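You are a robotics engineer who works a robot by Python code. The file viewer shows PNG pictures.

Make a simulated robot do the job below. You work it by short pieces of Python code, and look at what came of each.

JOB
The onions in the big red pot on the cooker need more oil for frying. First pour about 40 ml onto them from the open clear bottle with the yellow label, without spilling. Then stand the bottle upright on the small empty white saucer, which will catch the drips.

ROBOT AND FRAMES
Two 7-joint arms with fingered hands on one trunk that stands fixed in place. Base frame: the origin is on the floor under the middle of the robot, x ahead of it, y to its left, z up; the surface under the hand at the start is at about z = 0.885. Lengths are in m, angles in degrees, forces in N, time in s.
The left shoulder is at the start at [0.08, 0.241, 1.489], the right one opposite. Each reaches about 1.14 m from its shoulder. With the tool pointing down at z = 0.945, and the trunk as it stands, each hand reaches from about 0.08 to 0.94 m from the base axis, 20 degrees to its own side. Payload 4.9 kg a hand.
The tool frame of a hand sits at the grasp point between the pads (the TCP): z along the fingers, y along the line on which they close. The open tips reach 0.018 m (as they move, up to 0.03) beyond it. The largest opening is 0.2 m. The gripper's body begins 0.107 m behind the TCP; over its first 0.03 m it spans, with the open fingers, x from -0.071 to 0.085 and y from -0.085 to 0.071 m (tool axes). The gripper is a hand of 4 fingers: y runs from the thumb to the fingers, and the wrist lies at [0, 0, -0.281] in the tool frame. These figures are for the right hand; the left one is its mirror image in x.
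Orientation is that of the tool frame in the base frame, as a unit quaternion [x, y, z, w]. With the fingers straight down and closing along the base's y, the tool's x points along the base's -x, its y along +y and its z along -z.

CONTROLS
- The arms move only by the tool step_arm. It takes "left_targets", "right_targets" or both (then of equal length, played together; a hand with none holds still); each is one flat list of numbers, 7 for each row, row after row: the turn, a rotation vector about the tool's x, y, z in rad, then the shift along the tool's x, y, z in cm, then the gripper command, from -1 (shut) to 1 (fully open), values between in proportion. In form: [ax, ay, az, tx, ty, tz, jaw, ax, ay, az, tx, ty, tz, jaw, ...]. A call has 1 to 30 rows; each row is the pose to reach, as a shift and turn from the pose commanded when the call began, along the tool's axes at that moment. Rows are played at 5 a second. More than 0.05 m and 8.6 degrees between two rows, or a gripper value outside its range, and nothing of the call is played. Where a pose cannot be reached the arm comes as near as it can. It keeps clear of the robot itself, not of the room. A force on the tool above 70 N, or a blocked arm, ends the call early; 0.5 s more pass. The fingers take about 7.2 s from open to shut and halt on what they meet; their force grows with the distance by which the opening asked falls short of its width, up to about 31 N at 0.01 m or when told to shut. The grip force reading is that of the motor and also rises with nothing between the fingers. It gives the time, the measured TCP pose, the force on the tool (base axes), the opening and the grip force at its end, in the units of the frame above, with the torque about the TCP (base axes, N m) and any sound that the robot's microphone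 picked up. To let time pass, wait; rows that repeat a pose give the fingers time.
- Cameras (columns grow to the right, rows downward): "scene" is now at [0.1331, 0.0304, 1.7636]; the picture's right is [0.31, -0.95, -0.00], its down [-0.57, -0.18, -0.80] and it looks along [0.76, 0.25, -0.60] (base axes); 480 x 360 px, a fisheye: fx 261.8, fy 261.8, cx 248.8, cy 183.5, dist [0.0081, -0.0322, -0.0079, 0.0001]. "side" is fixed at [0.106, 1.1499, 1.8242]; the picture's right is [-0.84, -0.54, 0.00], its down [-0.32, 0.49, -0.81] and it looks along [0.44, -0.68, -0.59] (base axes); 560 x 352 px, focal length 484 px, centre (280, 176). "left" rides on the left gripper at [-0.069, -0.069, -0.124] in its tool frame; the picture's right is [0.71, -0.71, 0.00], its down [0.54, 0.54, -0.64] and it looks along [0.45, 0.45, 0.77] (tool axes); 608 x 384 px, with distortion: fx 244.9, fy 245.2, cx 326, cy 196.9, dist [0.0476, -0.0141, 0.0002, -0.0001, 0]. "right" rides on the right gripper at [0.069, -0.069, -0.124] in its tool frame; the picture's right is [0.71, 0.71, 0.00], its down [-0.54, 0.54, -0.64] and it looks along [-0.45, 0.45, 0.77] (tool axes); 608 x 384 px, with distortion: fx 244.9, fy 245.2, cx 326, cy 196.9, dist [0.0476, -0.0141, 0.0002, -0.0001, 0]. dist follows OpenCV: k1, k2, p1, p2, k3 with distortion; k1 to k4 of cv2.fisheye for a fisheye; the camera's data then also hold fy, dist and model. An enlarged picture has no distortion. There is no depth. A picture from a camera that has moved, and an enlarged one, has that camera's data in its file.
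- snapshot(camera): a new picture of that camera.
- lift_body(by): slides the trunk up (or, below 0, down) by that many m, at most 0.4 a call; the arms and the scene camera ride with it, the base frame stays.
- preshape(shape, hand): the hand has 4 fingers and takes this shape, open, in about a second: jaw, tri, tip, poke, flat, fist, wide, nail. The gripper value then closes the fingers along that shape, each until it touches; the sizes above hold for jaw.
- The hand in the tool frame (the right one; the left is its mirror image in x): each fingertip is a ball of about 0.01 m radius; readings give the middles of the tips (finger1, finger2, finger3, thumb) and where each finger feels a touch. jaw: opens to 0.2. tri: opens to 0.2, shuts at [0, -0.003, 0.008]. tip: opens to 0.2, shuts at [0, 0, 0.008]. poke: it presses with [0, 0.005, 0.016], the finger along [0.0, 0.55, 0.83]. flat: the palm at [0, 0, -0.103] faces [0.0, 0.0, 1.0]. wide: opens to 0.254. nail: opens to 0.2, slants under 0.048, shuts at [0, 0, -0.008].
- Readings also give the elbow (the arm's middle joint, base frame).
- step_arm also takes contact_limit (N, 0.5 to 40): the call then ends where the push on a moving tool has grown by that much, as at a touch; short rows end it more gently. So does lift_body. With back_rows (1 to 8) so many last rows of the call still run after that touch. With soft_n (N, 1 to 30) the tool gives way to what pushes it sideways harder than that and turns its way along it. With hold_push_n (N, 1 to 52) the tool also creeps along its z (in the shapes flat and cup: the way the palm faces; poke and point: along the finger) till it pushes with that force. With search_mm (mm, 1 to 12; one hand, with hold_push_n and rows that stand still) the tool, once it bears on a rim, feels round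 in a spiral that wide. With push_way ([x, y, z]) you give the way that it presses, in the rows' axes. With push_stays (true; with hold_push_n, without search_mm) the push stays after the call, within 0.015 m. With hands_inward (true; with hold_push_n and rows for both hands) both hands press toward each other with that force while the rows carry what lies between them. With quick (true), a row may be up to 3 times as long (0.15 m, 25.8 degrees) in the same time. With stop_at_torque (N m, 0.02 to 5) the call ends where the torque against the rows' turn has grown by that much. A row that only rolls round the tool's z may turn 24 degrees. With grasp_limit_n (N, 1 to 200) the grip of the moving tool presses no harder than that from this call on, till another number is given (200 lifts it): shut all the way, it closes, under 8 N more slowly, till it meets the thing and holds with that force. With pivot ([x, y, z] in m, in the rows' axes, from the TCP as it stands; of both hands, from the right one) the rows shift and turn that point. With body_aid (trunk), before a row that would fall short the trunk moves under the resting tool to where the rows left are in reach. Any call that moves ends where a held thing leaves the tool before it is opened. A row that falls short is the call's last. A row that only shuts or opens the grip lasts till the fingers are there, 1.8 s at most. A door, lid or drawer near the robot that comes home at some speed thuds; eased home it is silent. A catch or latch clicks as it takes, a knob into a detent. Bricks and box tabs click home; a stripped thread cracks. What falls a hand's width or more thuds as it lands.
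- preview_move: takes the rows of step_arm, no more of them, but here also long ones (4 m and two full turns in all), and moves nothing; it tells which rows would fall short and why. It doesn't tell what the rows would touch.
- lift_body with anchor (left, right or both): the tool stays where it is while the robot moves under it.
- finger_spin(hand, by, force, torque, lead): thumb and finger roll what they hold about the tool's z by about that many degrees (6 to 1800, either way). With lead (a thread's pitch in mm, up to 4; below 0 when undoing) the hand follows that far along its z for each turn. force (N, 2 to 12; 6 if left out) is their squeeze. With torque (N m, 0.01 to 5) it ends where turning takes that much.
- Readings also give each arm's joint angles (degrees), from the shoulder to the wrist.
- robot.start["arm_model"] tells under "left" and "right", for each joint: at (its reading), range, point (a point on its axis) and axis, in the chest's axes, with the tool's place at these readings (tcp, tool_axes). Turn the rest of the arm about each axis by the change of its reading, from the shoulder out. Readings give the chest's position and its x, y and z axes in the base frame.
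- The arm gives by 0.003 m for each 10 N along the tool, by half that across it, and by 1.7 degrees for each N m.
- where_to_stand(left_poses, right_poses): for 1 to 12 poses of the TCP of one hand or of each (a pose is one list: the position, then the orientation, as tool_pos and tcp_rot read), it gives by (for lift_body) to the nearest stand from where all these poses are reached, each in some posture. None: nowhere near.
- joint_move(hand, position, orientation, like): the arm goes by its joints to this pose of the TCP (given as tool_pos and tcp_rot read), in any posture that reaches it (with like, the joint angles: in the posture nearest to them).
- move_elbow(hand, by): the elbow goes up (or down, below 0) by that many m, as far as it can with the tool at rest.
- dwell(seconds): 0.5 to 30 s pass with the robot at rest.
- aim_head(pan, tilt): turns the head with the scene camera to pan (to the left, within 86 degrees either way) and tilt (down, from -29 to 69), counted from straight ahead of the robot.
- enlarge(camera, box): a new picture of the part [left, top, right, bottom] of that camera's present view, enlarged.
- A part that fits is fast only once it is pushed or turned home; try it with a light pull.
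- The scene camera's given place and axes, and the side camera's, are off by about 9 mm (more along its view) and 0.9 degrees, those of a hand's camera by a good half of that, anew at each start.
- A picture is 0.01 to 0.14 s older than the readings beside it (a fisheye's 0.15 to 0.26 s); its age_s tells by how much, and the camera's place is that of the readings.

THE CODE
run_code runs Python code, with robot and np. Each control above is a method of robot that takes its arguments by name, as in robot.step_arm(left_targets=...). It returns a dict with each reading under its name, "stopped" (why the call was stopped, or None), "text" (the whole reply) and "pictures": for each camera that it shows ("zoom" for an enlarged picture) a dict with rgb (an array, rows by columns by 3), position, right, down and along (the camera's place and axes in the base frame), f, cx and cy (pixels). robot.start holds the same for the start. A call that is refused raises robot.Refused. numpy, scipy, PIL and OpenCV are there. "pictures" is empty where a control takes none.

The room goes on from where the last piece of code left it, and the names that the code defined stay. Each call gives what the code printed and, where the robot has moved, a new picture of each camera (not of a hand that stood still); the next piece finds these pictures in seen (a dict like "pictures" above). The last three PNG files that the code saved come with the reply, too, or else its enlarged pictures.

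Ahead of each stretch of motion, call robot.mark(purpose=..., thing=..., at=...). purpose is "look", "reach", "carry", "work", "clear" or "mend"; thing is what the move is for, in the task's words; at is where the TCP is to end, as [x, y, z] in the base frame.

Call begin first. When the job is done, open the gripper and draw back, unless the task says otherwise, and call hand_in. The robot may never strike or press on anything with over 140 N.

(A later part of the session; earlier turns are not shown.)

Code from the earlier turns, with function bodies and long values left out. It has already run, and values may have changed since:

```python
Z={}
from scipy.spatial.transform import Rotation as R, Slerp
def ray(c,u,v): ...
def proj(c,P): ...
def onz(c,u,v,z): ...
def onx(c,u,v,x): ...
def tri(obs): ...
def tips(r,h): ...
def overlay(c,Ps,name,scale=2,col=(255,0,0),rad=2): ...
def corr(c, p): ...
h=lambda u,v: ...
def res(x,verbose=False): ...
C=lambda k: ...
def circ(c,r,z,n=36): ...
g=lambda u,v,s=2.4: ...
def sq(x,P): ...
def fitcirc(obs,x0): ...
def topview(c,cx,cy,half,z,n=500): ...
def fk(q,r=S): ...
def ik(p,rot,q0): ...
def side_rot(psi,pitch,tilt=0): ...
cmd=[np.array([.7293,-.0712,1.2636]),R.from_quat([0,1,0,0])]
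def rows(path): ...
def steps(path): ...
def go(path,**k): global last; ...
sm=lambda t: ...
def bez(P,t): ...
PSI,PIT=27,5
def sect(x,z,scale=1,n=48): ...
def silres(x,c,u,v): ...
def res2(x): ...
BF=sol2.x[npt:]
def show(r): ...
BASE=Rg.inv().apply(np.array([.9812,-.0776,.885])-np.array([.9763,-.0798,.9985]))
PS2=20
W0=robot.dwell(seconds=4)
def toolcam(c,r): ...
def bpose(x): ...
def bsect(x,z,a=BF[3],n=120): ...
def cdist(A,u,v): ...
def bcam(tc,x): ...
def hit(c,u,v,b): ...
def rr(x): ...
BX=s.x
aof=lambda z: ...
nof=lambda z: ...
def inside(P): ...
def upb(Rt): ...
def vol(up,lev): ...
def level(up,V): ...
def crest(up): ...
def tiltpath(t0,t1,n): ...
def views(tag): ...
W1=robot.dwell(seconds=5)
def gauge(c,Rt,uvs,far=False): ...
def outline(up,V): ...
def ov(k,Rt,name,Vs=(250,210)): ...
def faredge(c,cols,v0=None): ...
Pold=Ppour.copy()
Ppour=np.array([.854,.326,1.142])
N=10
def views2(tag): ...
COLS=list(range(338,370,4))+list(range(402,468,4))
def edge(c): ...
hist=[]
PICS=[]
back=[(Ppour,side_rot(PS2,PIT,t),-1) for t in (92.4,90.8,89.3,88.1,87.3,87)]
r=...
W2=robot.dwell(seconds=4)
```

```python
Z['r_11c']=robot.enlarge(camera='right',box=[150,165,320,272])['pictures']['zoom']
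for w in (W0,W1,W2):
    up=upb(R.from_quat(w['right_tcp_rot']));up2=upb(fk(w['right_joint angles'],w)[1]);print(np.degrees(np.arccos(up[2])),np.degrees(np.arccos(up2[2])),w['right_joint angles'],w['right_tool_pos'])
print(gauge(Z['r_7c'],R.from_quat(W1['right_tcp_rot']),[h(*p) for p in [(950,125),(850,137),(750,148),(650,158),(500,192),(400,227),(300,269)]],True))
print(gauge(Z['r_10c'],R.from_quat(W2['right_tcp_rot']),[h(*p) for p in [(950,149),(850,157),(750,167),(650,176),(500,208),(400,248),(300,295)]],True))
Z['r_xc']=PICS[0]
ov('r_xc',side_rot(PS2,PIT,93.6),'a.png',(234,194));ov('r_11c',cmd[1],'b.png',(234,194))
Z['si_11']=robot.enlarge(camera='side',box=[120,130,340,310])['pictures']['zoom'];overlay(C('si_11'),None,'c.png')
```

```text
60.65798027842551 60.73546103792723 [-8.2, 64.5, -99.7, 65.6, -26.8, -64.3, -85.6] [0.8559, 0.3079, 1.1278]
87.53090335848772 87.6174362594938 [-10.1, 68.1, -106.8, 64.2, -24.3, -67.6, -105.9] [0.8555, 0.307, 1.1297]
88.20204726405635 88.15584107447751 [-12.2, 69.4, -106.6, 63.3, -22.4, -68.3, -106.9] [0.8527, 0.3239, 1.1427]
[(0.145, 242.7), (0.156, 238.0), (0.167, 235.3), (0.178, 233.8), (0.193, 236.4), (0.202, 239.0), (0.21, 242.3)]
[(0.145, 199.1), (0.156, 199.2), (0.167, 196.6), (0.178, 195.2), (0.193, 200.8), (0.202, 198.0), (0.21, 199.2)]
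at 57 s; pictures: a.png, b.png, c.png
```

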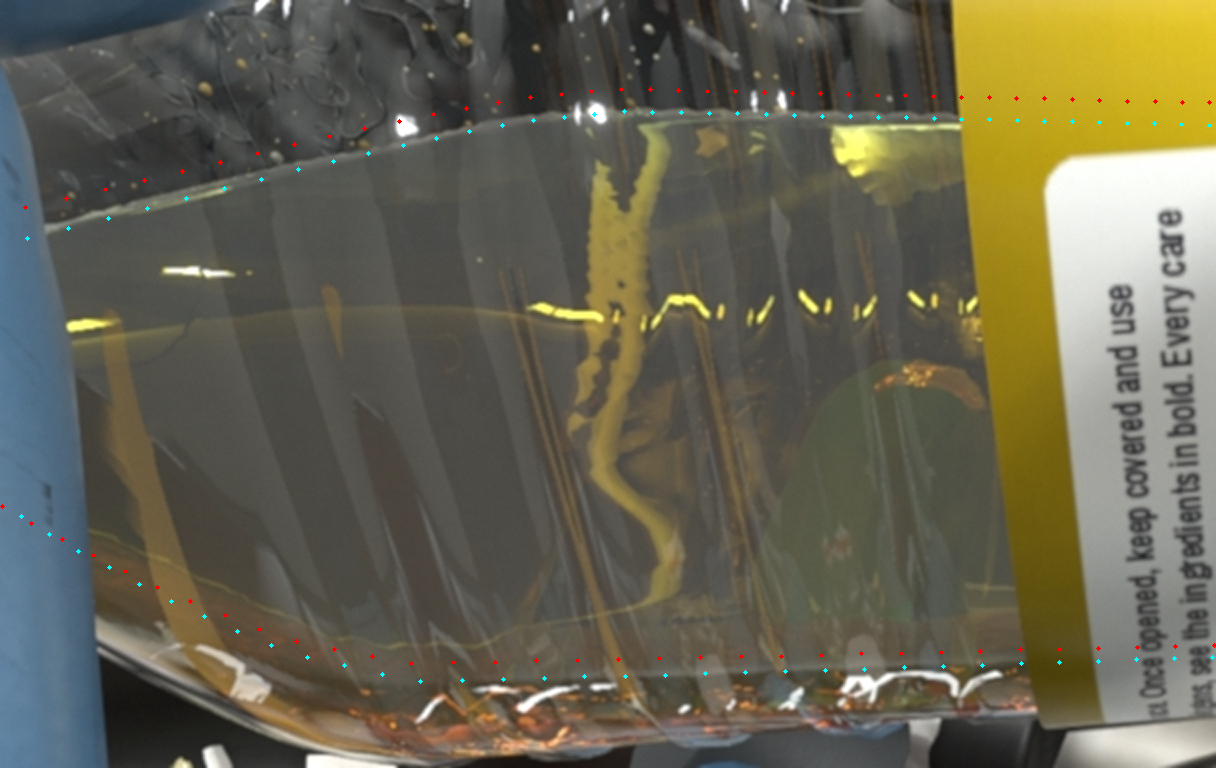

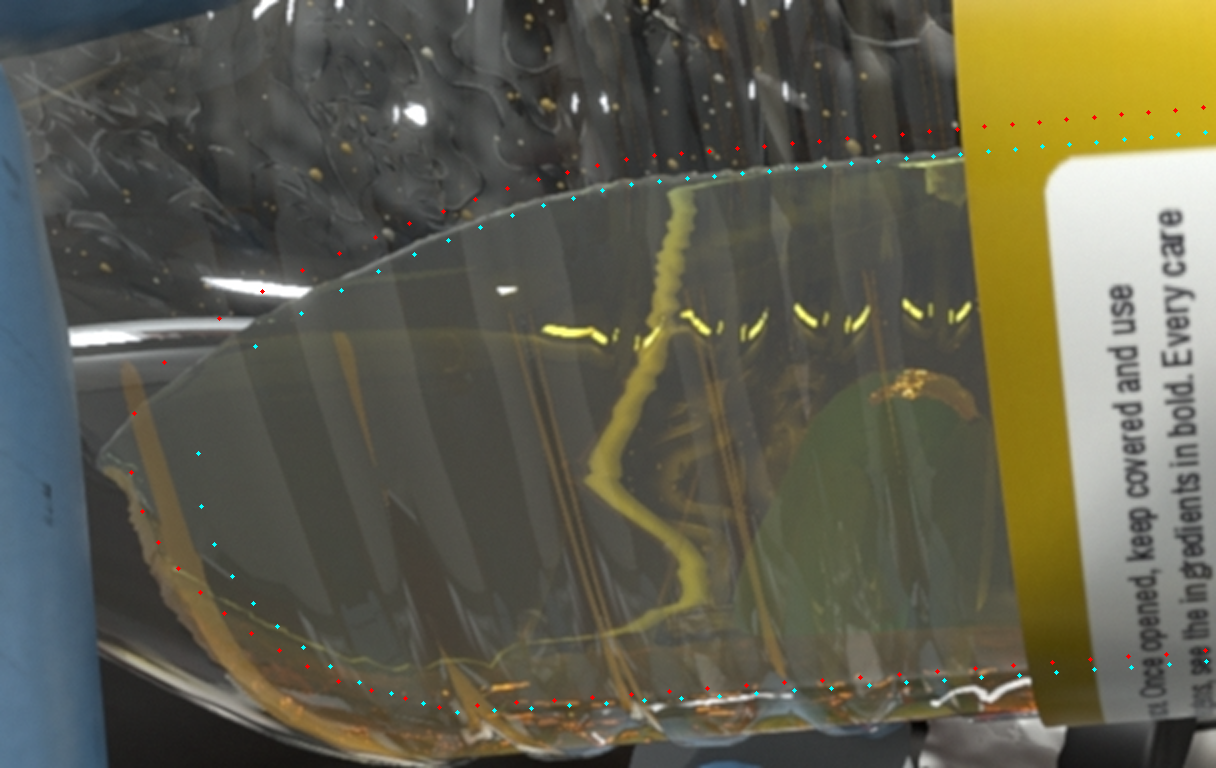

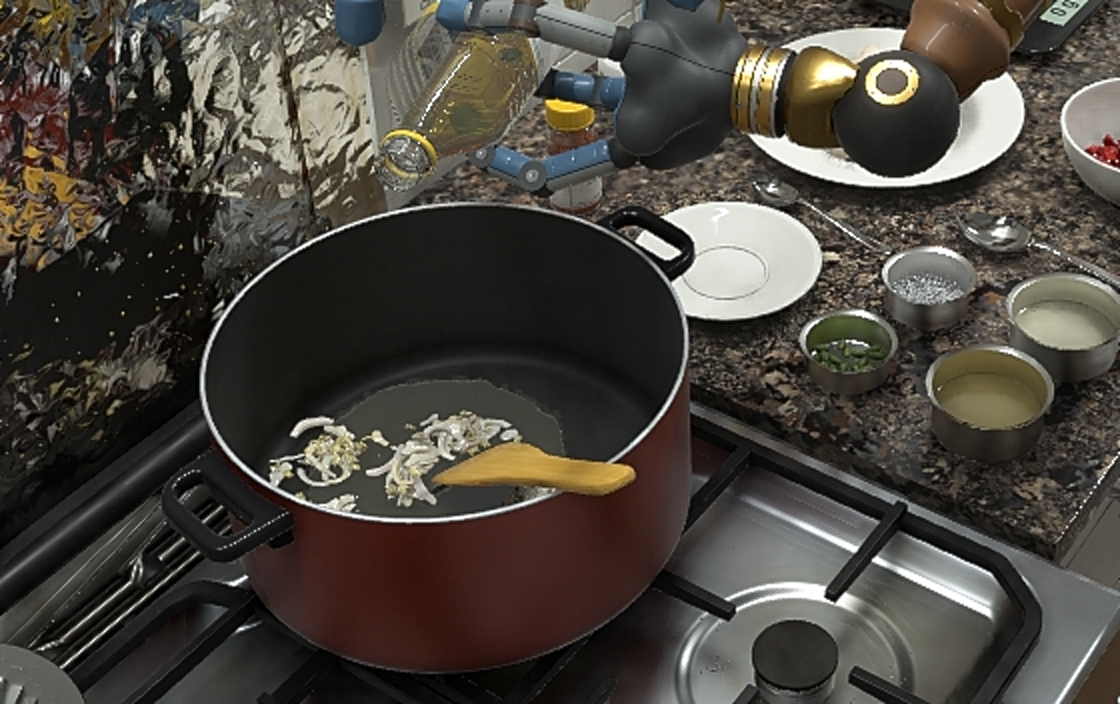

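```python
SAU=fitcirc([('sc_s',108,248),('sc_s',188,187),('sc_s',268,255),('sc_s',190,319),('r_p',153,100),('r_p',225,42),('r_p',276,85),('r_p',203,147),('si_p',460,85),('si_p',405,51),('si_p',402,121)],[.76,.19,.9,.07])[0];print(SAU)
HND=np.array([onz(C('si_p'),*p,1.025) for p in [(335,62),(348,54),(365,63),(383,75),(378,92)]]);print(HND)
PS3=36
Rs=side_rot(PS3,PIT,-.4)
Ps_=np.array([SAU[0],SAU[1],.893])-Rs.apply(BASE)+[.002,.001,-.001]
Pa=Ps_+[0,0,.04]
N=28;p0=cmd[0].copy()
path3=[(bez([p0,p0+[.01,-.10,.01],np.array([Pa[0]+.02,Pa[1]+.01,1.17]),np.array([Pa[0],Pa[1],1.13]),Pa],sm(t)),side_rot(PS2+(PS3-PS2)*sm(t),PIT,87-87.4*sm(t/.66)),-1) for t in np.arange(1,N+1)/N]
print(steps(path3))
bp=np.vstack([bsect(BX,z,a=aof(z)+.003,n=24) for z in np.arange(0,.271,.015)]+[bsect(BX,0,n=24)])
kn=np.array([[.085,0,-.053],[-.085,0,-.053],[0,.085,-.053],[0,-.085,-.053],[.06,0,.007],[-.06,0,.007],[0,.06,.007],[0,-.06,.007]])
from scipy.spatial import cKDTree
obs=cKDTree(np.vstack([circ([.759,.497],.151,z,120) for z in np.arange(.95,1.045,.01)]+[HND,HND+[0,0,.008]]+[circ([.919,.17],.02,z) for z in (.95,.97,.99)]))
for p,r_,j in path3[::2]: print(p,round(obs.query(p+r_.apply(bp))[0].min(),3),round(obs.query(p+r_.apply(kn))[0].min()-.018,3),round(obs.query(p+r_.apply([0,0,-.135]))[0]-.08,3))
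print(robot.preview_move(right_targets=rows(path3+[(Ps_,Rs,-1)]))['text'])
```

```text
[0.7591 0.1844 0.9043 0.0741]
[[0.7634 0.319  1.025 ]
 [0.7598 0.2982 1.025 ]
 [0.7331 0.3015 1.025 ]
 [0.7027 0.3088 1.025 ]
 [0.6898 0.3375 1.025 ]]
(np.float64(0.012805218995349197), np.float64(7.123108710357179))
[0.8541 0.3245 1.1422] 0.062 0.034 0.031
[0.8547 0.3136 1.1433] 0.068 0.039 0.035
[0.8536 0.295  1.1456] 0.08 0.052 0.045
[0.8484 0.2725 1.1485] 0.069 0.065 0.061
[0.838  0.2497 1.1511] 0.063 0.063 0.082
[0.8231 0.2291 1.1518] 0.065 0.066 0.103
[0.8059 0.2124 1.1491] 0.064 0.074 0.121
[0.7894 0.1999 1.1415] 0.067 0.072 0.133
[0.7757 0.1914 1.1288] 0.063 0.069 0.139
[0.7662 0.1863 1.1115] 0.063 0.065 0.14
[0.7606 0.1835 1.0916] 0.064 0.063 0.138
[0.7581 0.1822 1.0721] 0.064 0.064 0.137
[0.7572 0.1818 1.056 ] 0.064 0.066 0.135
[0.7571 0.1818 1.0468] 0.064 0.068 0.135
every row is in reach
right fingertips at the last pose, as now bent (base frame): [[0.785, 0.147, 0.969], [0.733, 0.219, 0.969], [0.736, 0.225, 1.043], [0.79, 0.152, 1.048]]
at 60 s; pictures: scene, side
```

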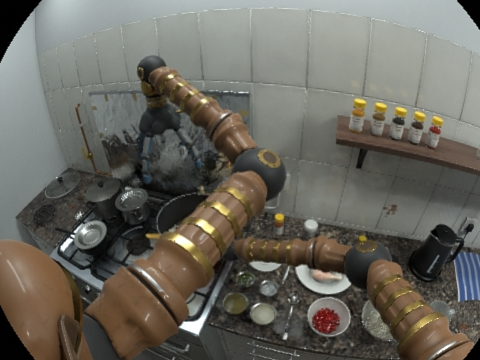

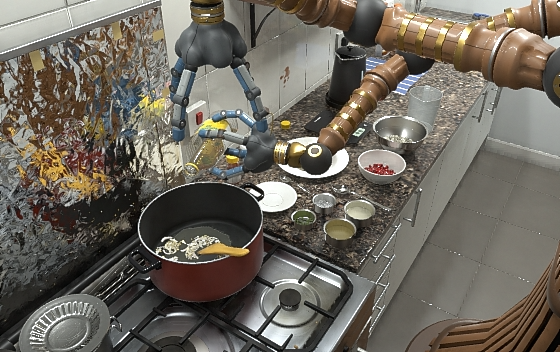

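```python
robot.mark(purpose='carry',thing='oil bottle, onto the small empty white saucer',at=Ps_.tolist())
r=go(path3);show(r);R12=r
Z['si_12']=robot.enlarge(camera='side',box=[200,85,360,230])['pictures']['zoom']
Z['sc_12']=robot.enlarge(camera='scene',box=[225,185,325,285])['pictures']['zoom']
Z['r_12z']=robot.enlarge(camera='right',box=[150,80,510,307])['pictures']['zoom']
def bworld(r):
    Rm=R.from_quat(r['right_tcp_rot']);Pm=np.array(r['right_tool_pos'])
    return Pm+Rm.apply(np.vstack([bsect(BX,z,n=32) for z in (.004,BF[6]-.885,BF[5]-.885)]+[bpose(BX)[0]+bpose(BX)[1].apply(circ([0,0],.014,.27,12))]))
Ps=np.vstack([bworld(r),circ(SAU,SAU[3],SAU[2])])
overlay(C('si_12'),Ps,'a.png',scale=2.4,rad=1);overlay(C('sc_12'),Ps,'b.png',rad=1);overlay(C('r_12z'),None,'c.png')
Rm=R.from_quat(r['right_tcp_rot']);print(np.array(r['right_tool_pos'])+Rm.apply(bpose(BX)[0]),(Rm*bpose(BX)[1]).apply([0,0,1]))
```

```text
time_s: 67.2
right_tool_pos: [0.7549, 0.1809, 1.0468]
right_tcp_rot: [-0.479, 0.563, -0.05, 0.672]
right_wrist_force: [0.1, -0.1, -1.3]
right_torque: [0.0, 0.02, 0.02]
right_gripper_width: 0.0994
right_grasp_force: 20.0
right_shape: jaw
right_fingertips: [[0.0583, -0.0055, 0.0065], [-0.0046, 0.0586, 0.0069], [-0.0589, 0.009, 0.0068], [0.0007, -0.0585, 0.0077]]
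right_touch: [[0.0522, -0.0009, 0.005], [-0.0012, 0.053, 0.0081], [-0.0539, 0.0044, 0.0081], [-0.0042, -0.0552, 0.007]]
right_joint angles: [30.6, 42.0, -101.4, 91.7, -49.2, -33.0, -41.0]
right_elbow: [0.3506, -0.3542, 1.1505]
right joints allow a turn about the tool's z of: [360.0, -180.0]
[0.7595 0.1847 0.9339] [0.0192 0.0226 0.9996]
at 69 s; pictures: scene, right, side, a.png, b.png, c.png
```

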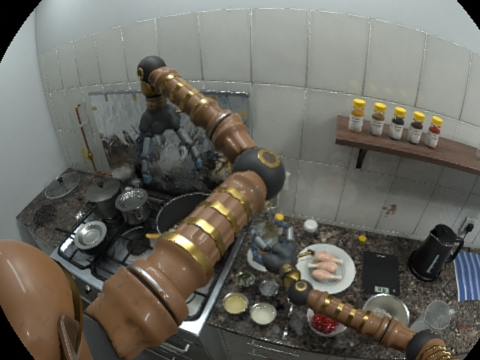

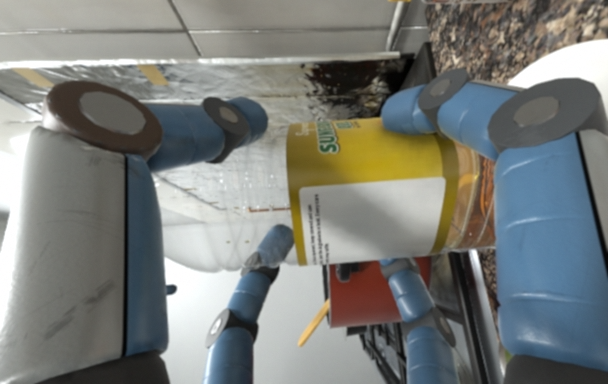

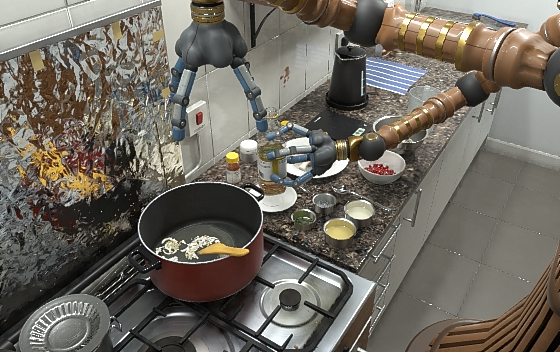

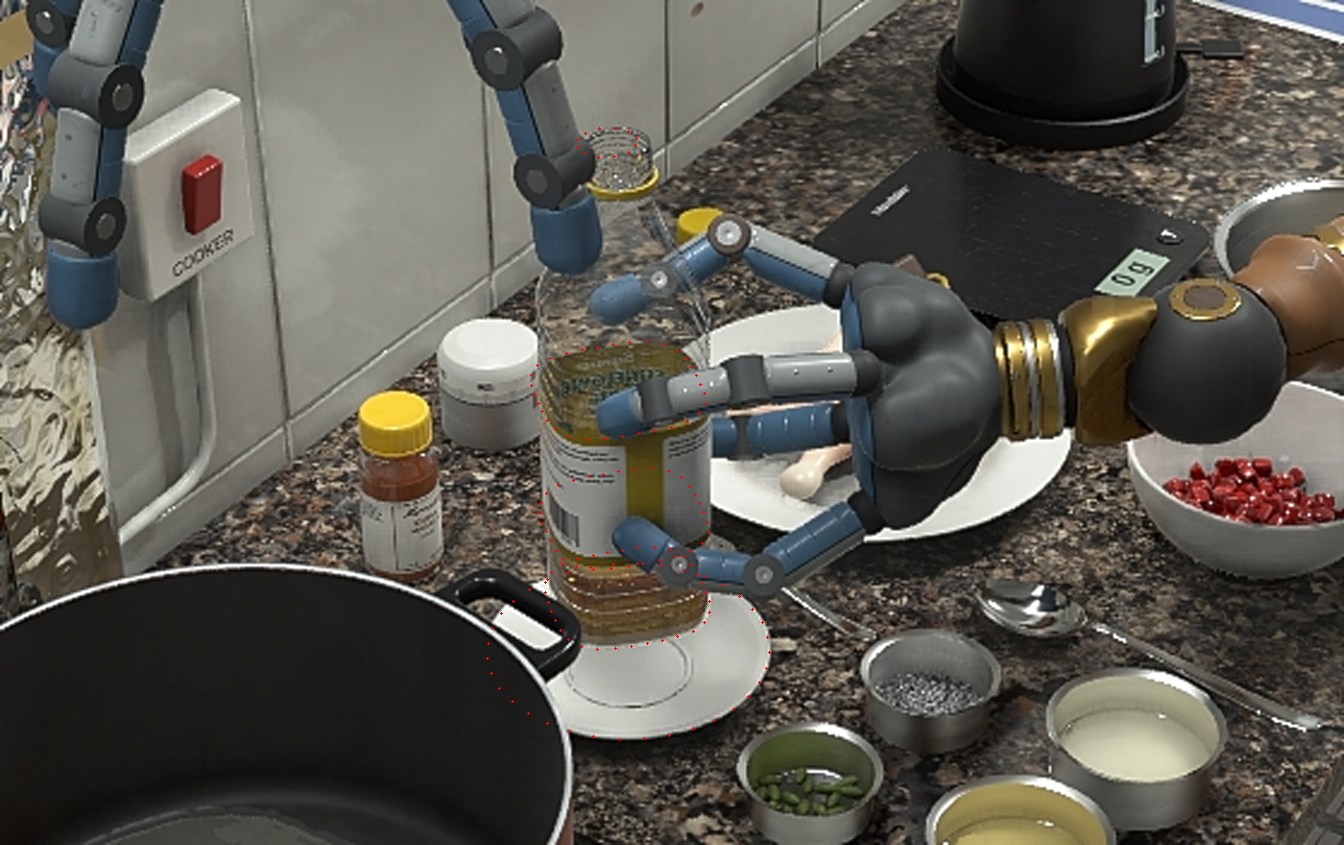

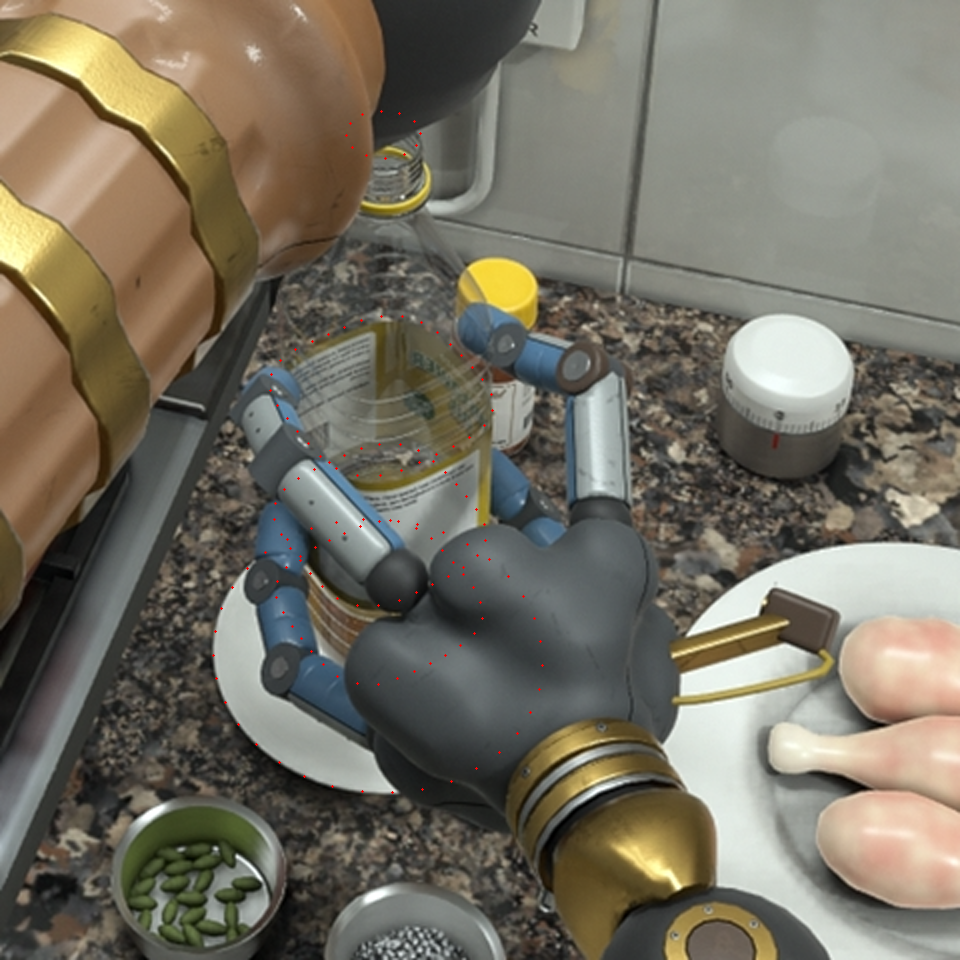

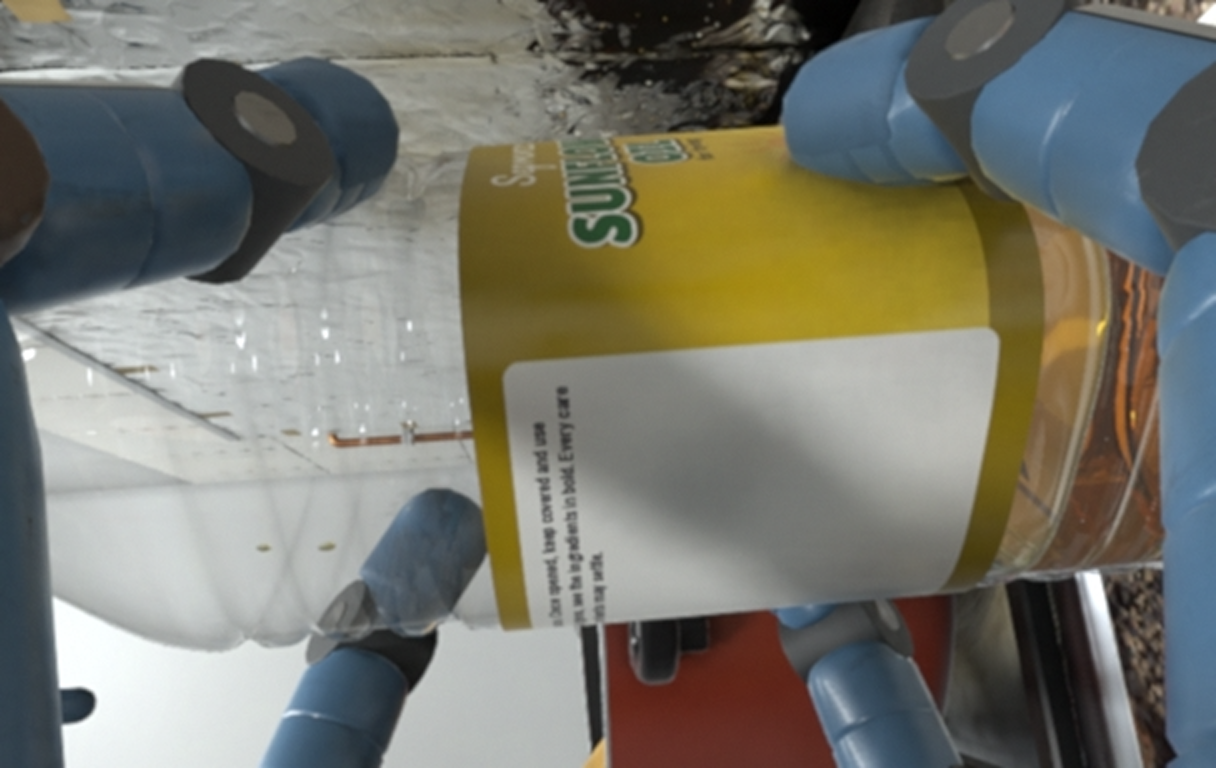

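```python
print('left in bottle',gauge(Z['r_12z'],R.from_quat(R12['right_tcp_rot']),[h(*p) for p in [(1112,290),(1106,350),(1090,430),(1070,500)]]))
R0_=cmd[1];p0=cmd[0].copy();b0=p0+R0_.apply(BASE)
dz=[.003,.008,.013,.018,.023,.028,.032,.035,.037,.039,.040,.041,.042,.043,.044,.045,.046,.047,.048,.049,.05]
path=[]
for d in dz:
    s_=sm(d/.03);Rr=side_rot(PS3,PIT-.8*s_,-.4-.3*s_);path.append((b0+np.array([-.001*s_,-.001*s_,-d])-Rr.apply(BASE),Rr,-1))
robot.mark(purpose='carry',thing='oil bottle, onto the small empty white saucer',at=path[13][0].tolist())
r=go(path,contact_limit=2.5);show(r)
Z['si_13']=robot.enlarge(camera='side',box=[200,85,360,230])['pictures']['zoom'];overlay(C('si_13'),None,'a.png',scale=2.4)
```

```text
left in bottle [(0.042, 197.1), (0.043, 197.6), (0.042, 195.0), (0.042, 194.8)]
STOPPED stopped in row 16 (right hand): the force on the tool changed by as much as was asked; the commanded pose now lies on the row's line, as far along as the tool got
time_s: 72.8
right_tool_pos: [0.7534, 0.1783, 1.0045]
right_tcp_rot: [-0.474, 0.56, -0.05, 0.678]
right_wrist_force: [-0.3, -0.3, -1.0]
right_torque: [0.02, 0.01, 0.01]
right_gripper_width: 0.0995
right_grasp_force: 19.8
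right_shape: jaw
right_fingertips: [[0.0566, -0.0064, 0.007], [-0.0067, 0.0571, 0.0073], [-0.0579, 0.0091, 0.0066], [0.0007, -0.0585, 0.0077]]
right_touch: [[0.0529, -0.0021, 0.006], [-0.0018, 0.0521, 0.0079], [-0.0547, 0.0045, 0.0079], [-0.0038, -0.0556, 0.0072]]
right_joint angles: [30.9, 36.8, -99.7, 86.1, -61.1, -28.7, -33.5]
right_elbow: [0.3238, -0.3398, 1.1281]
right joints allow a turn about the tool's z of: [360.0, -180.0]
stopped in row 16 (right hand): the force on the tool changed by as much as was asked; the commanded pose now lies on the row's line, as far along as the tool got
at 73 s; pictures: scene, right, side, a.png
```

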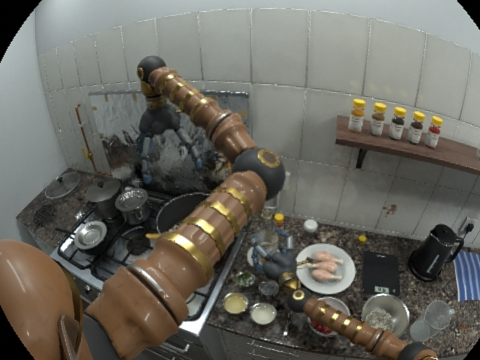

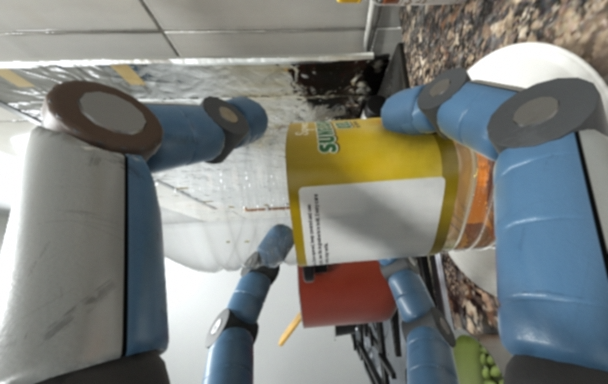

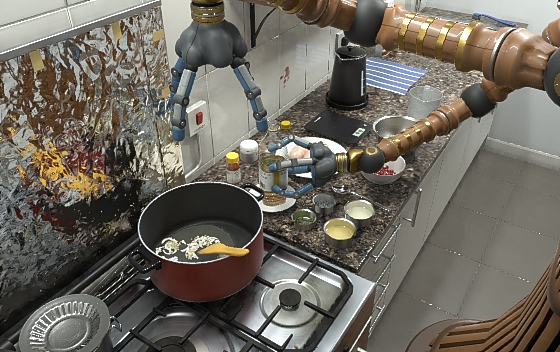

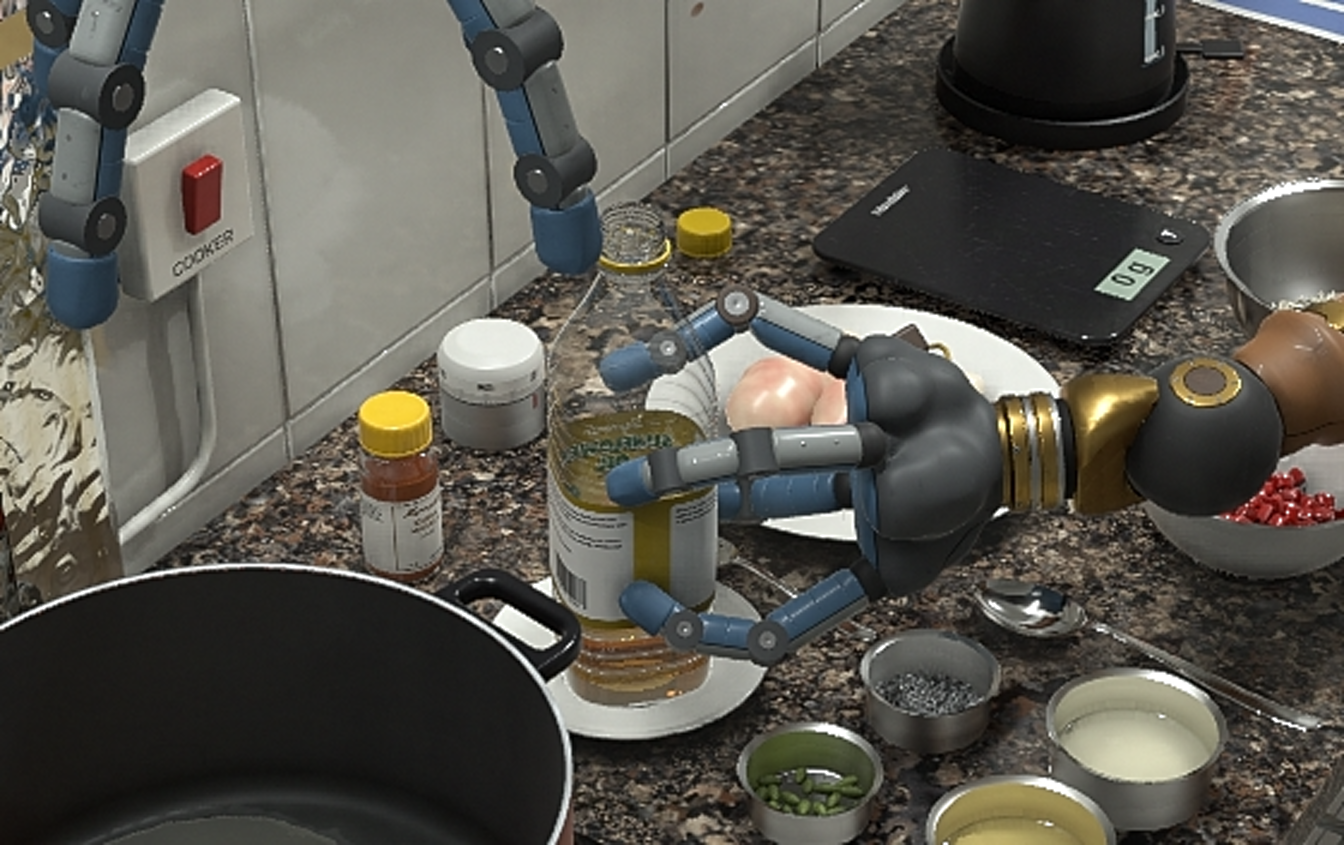

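```python
zs=cmd[1].apply([0,0,1]);Pend=cmd[0]-.17*zs+[0,0,.12]
robot.mark(purpose='clear',thing='oil bottle on the white saucer',at=Pend.tolist())
r=go([(cmd[0].copy(),cmd[1],.62)]);show(r)
Z['si_14']=robot.enlarge(camera='side',box=[200,85,360,230])['pictures']['zoom'];overlay(C('si_14'),None,'a.png',scale=2)
Z['sc_14']=robot.enlarge(camera='scene',box=[225,185,325,285])['pictures']['zoom'];overlay(C('sc_14'),None,'b.png',scale=1.6)
```

```text
time_s: 76.0
right_tool_pos: [0.7533, 0.1786, 1.0045]
right_tcp_rot: [-0.474, 0.56, -0.049, 0.678]
right_wrist_force: [1.1, -0.2, -1.3]
right_mean force: [0.08, 0.04, -0.37]
right_torque: [-0.01, -0.01, 0.0]
right_gripper_width: 0.1582
right_grasp_force: 0.1
right_shape: jaw
right_fingertips: [[0.091, 0.0001, 0.0084], [0.0003, 0.0909, 0.0082], [-0.0899, 0.0002, 0.0076], [0.0003, -0.0907, 0.0076]]
right_joint angles: [30.8, 36.7, -99.6, 86.0, -61.2, -28.6, -33.4]
right_elbow: [0.3248, -0.3408, 1.1278]
right joints allow a turn about the tool's z of: [360.0, -180.0]
at 77 s; pictures: scene, right, side, a.png, b.png
```

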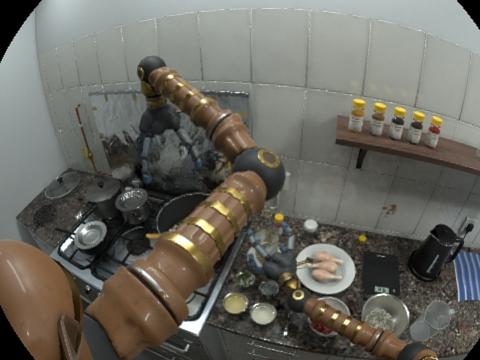

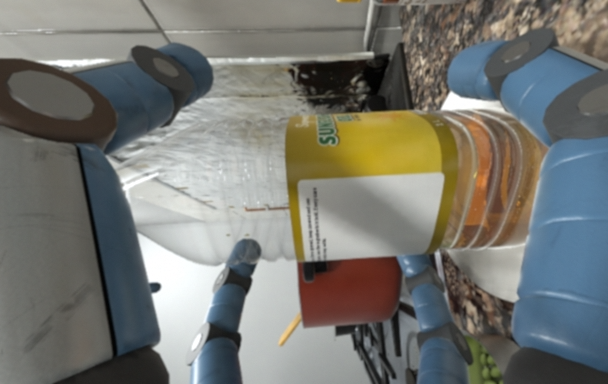

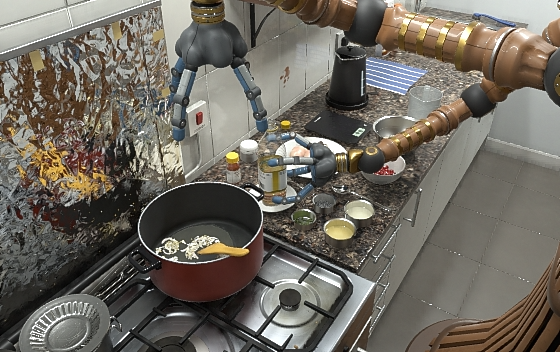

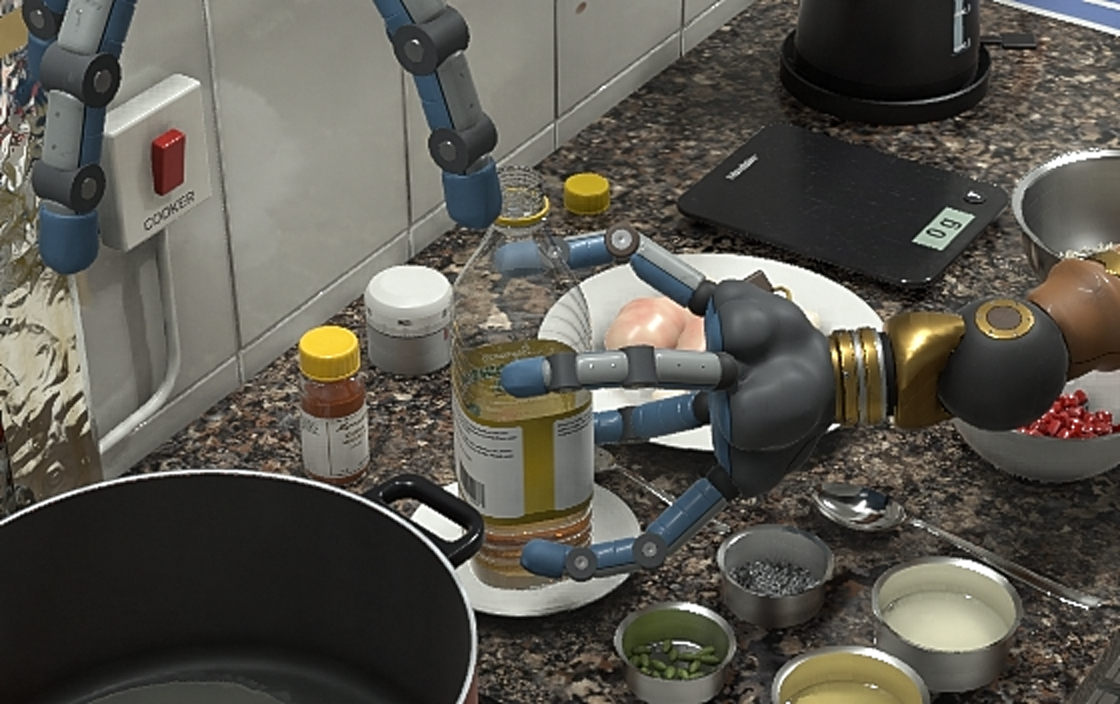

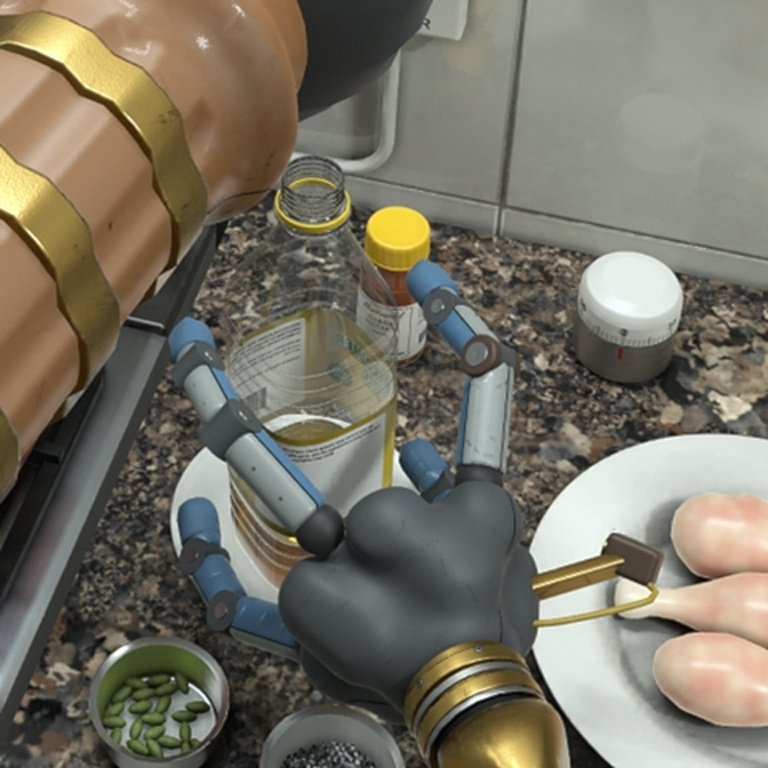

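```python
p0=cmd[0].copy();R0_=cmd[1];N=13
path=[(bez([p0,p0-.09*zs+[0,0,.035],Pend],sm(t)),R0_,.62) for t in np.arange(1,N+1)/N]
pv=robot.preview_move(right_targets=rows(path))['text'];print(pv)
if 'every row is in reach' in pv:
    robot.mark(purpose='clear',thing='oil bottle on the white saucer',at=Pend.tolist())
    r=go(path);show(r)
    Z['si_15']=robot.enlarge(camera='side',box=[120,110,400,300])['pictures']['zoom'];overlay(C('si_15'),None,'a.png',scale=2.4)
    Z['sc_15']=robot.enlarge(camera='scene',box=[225,185,325,285])['pictures']['zoom'];overlay(C('sc_15'),None,'b.png',scale=2)
    Z['si_16']=robot.enlarge(camera='side',box=[200,115,330,225])['pictures']['zoom'];overlay(C('si_16'),None,'c.png',scale=2)
```

```text
every row is in reach
right fingertips at the last pose, as now bent (base frame): [[0.657, 0.029, 1.072], [0.582, 0.132, 1.074], [0.59, 0.136, 1.201], [0.665, 0.033, 1.201]]
time_s: 84.1
right_tool_pos: [0.6153, 0.0763, 1.1382]
right_tcp_rot: [-0.474, 0.56, -0.049, 0.678]
right_wrist_force: [-0.1, -0.3, -0.2]
right_torque: [-0.02, 0.0, 0.0]
right_gripper_width: 0.1582
right_grasp_force: 0.1
right_shape: jaw
right_fingertips: [[0.091, 0.0001, 0.0084], [0.0003, 0.0909, 0.0082], [-0.0899, 0.0002, 0.0076], [0.0003, -0.0907, 0.0076]]
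right_joint angles: [56.3, 49.3, -123.3, 124.9, -42.9, -44.7, -51.3]
right_elbow: [0.2903, -0.493, 1.1773]
right joints allow a turn about the tool's z of: [300.0, -170.0]
at 86 s; pictures: scene, right, side, a.png, b.png, c.png
```

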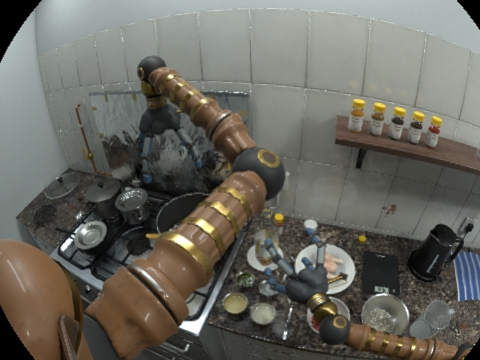

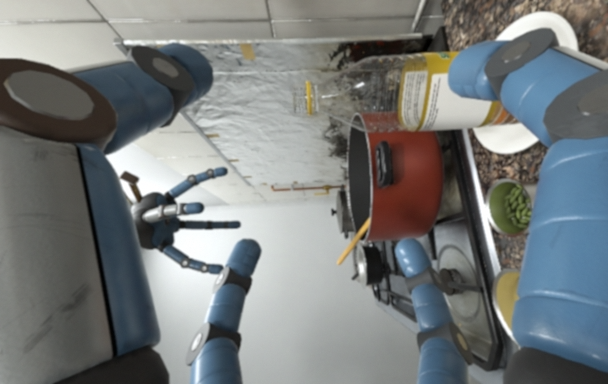

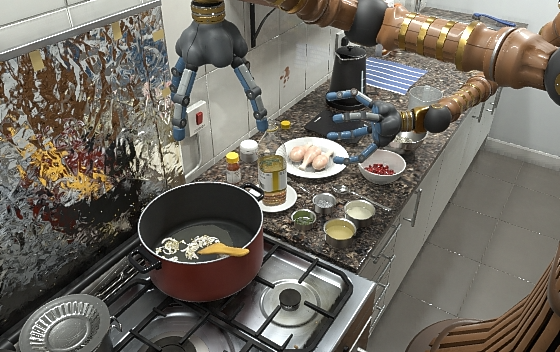

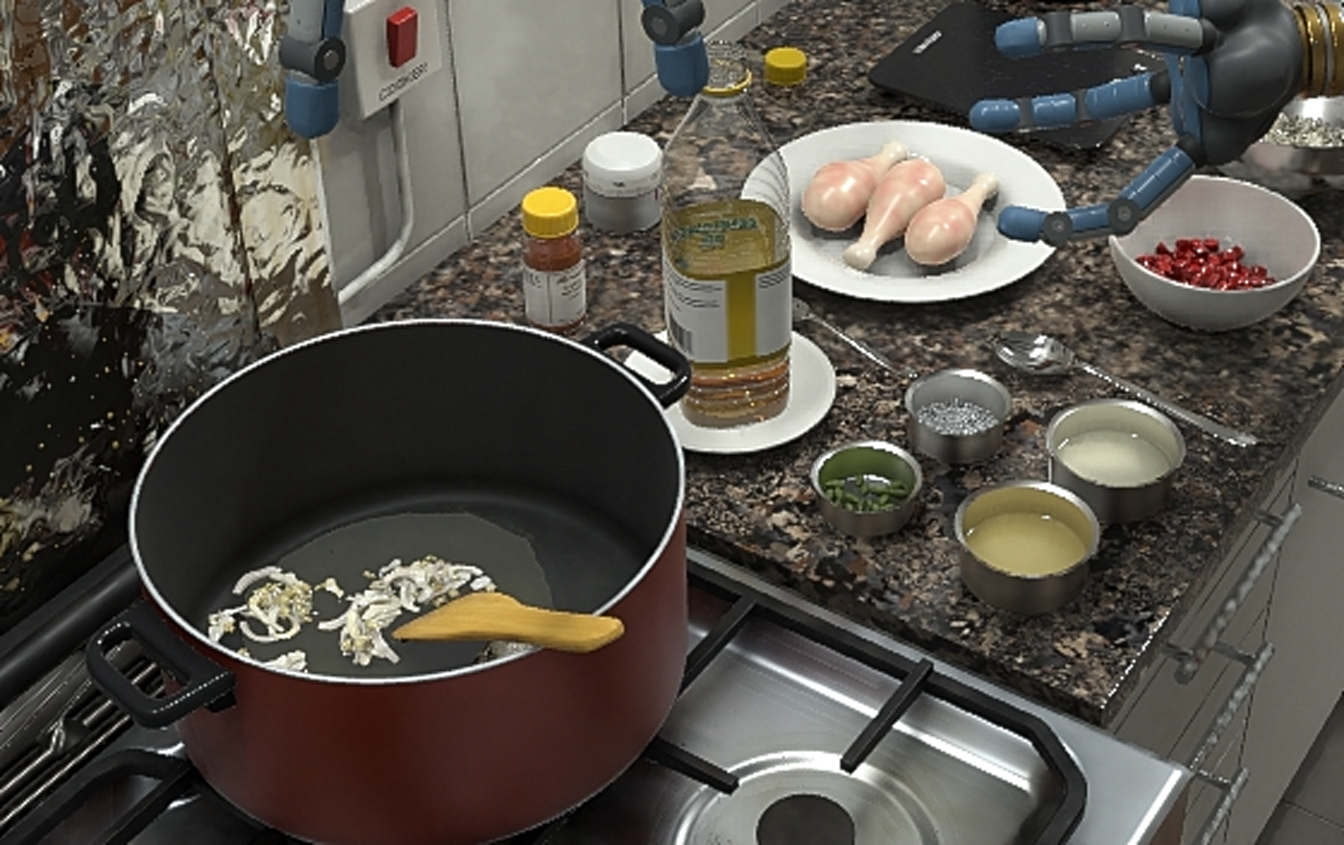

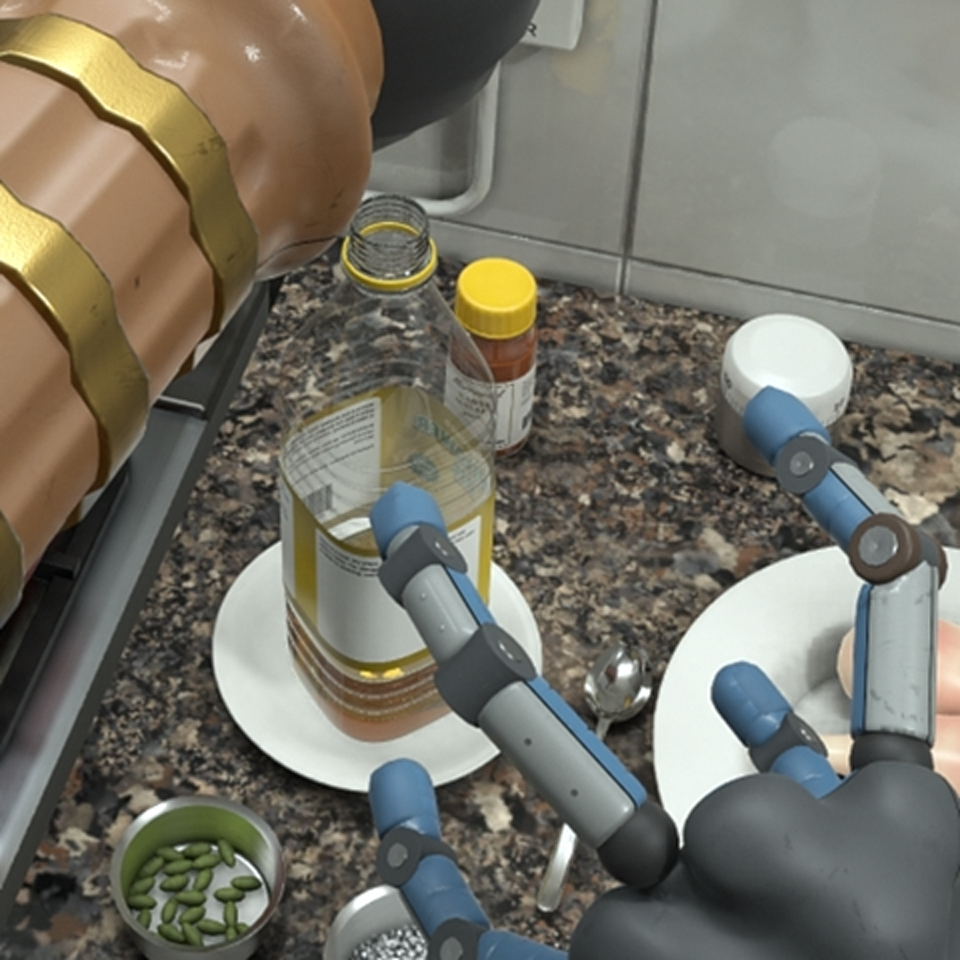

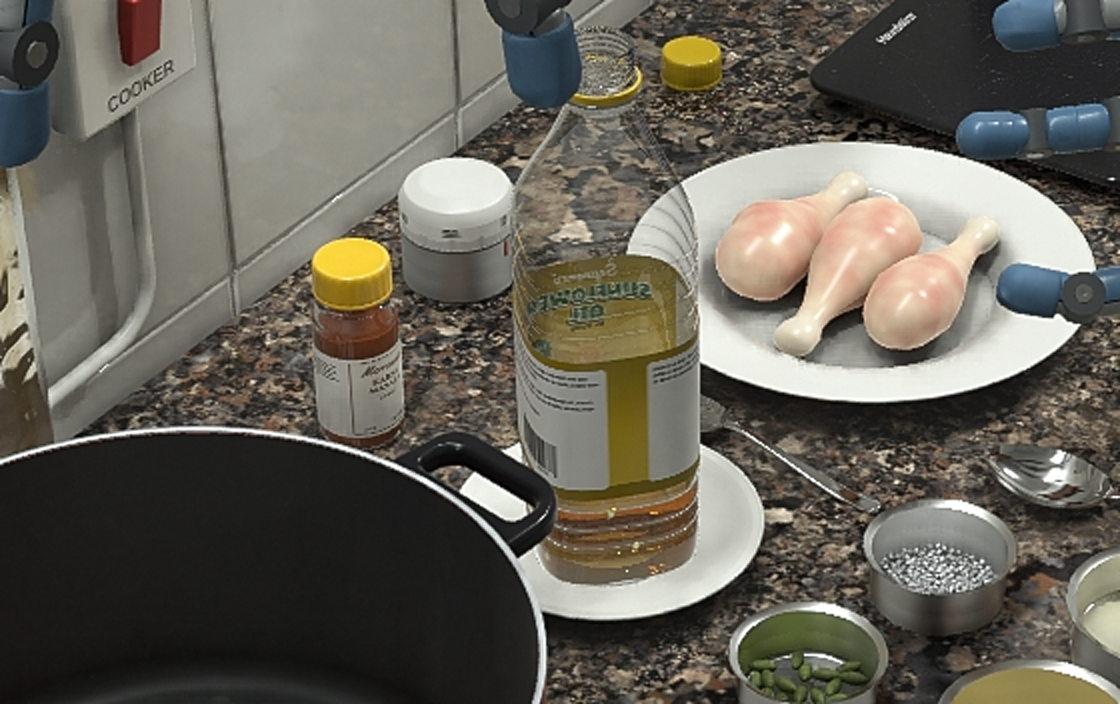

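Request:
hand_in()

```text
Handed in.
```

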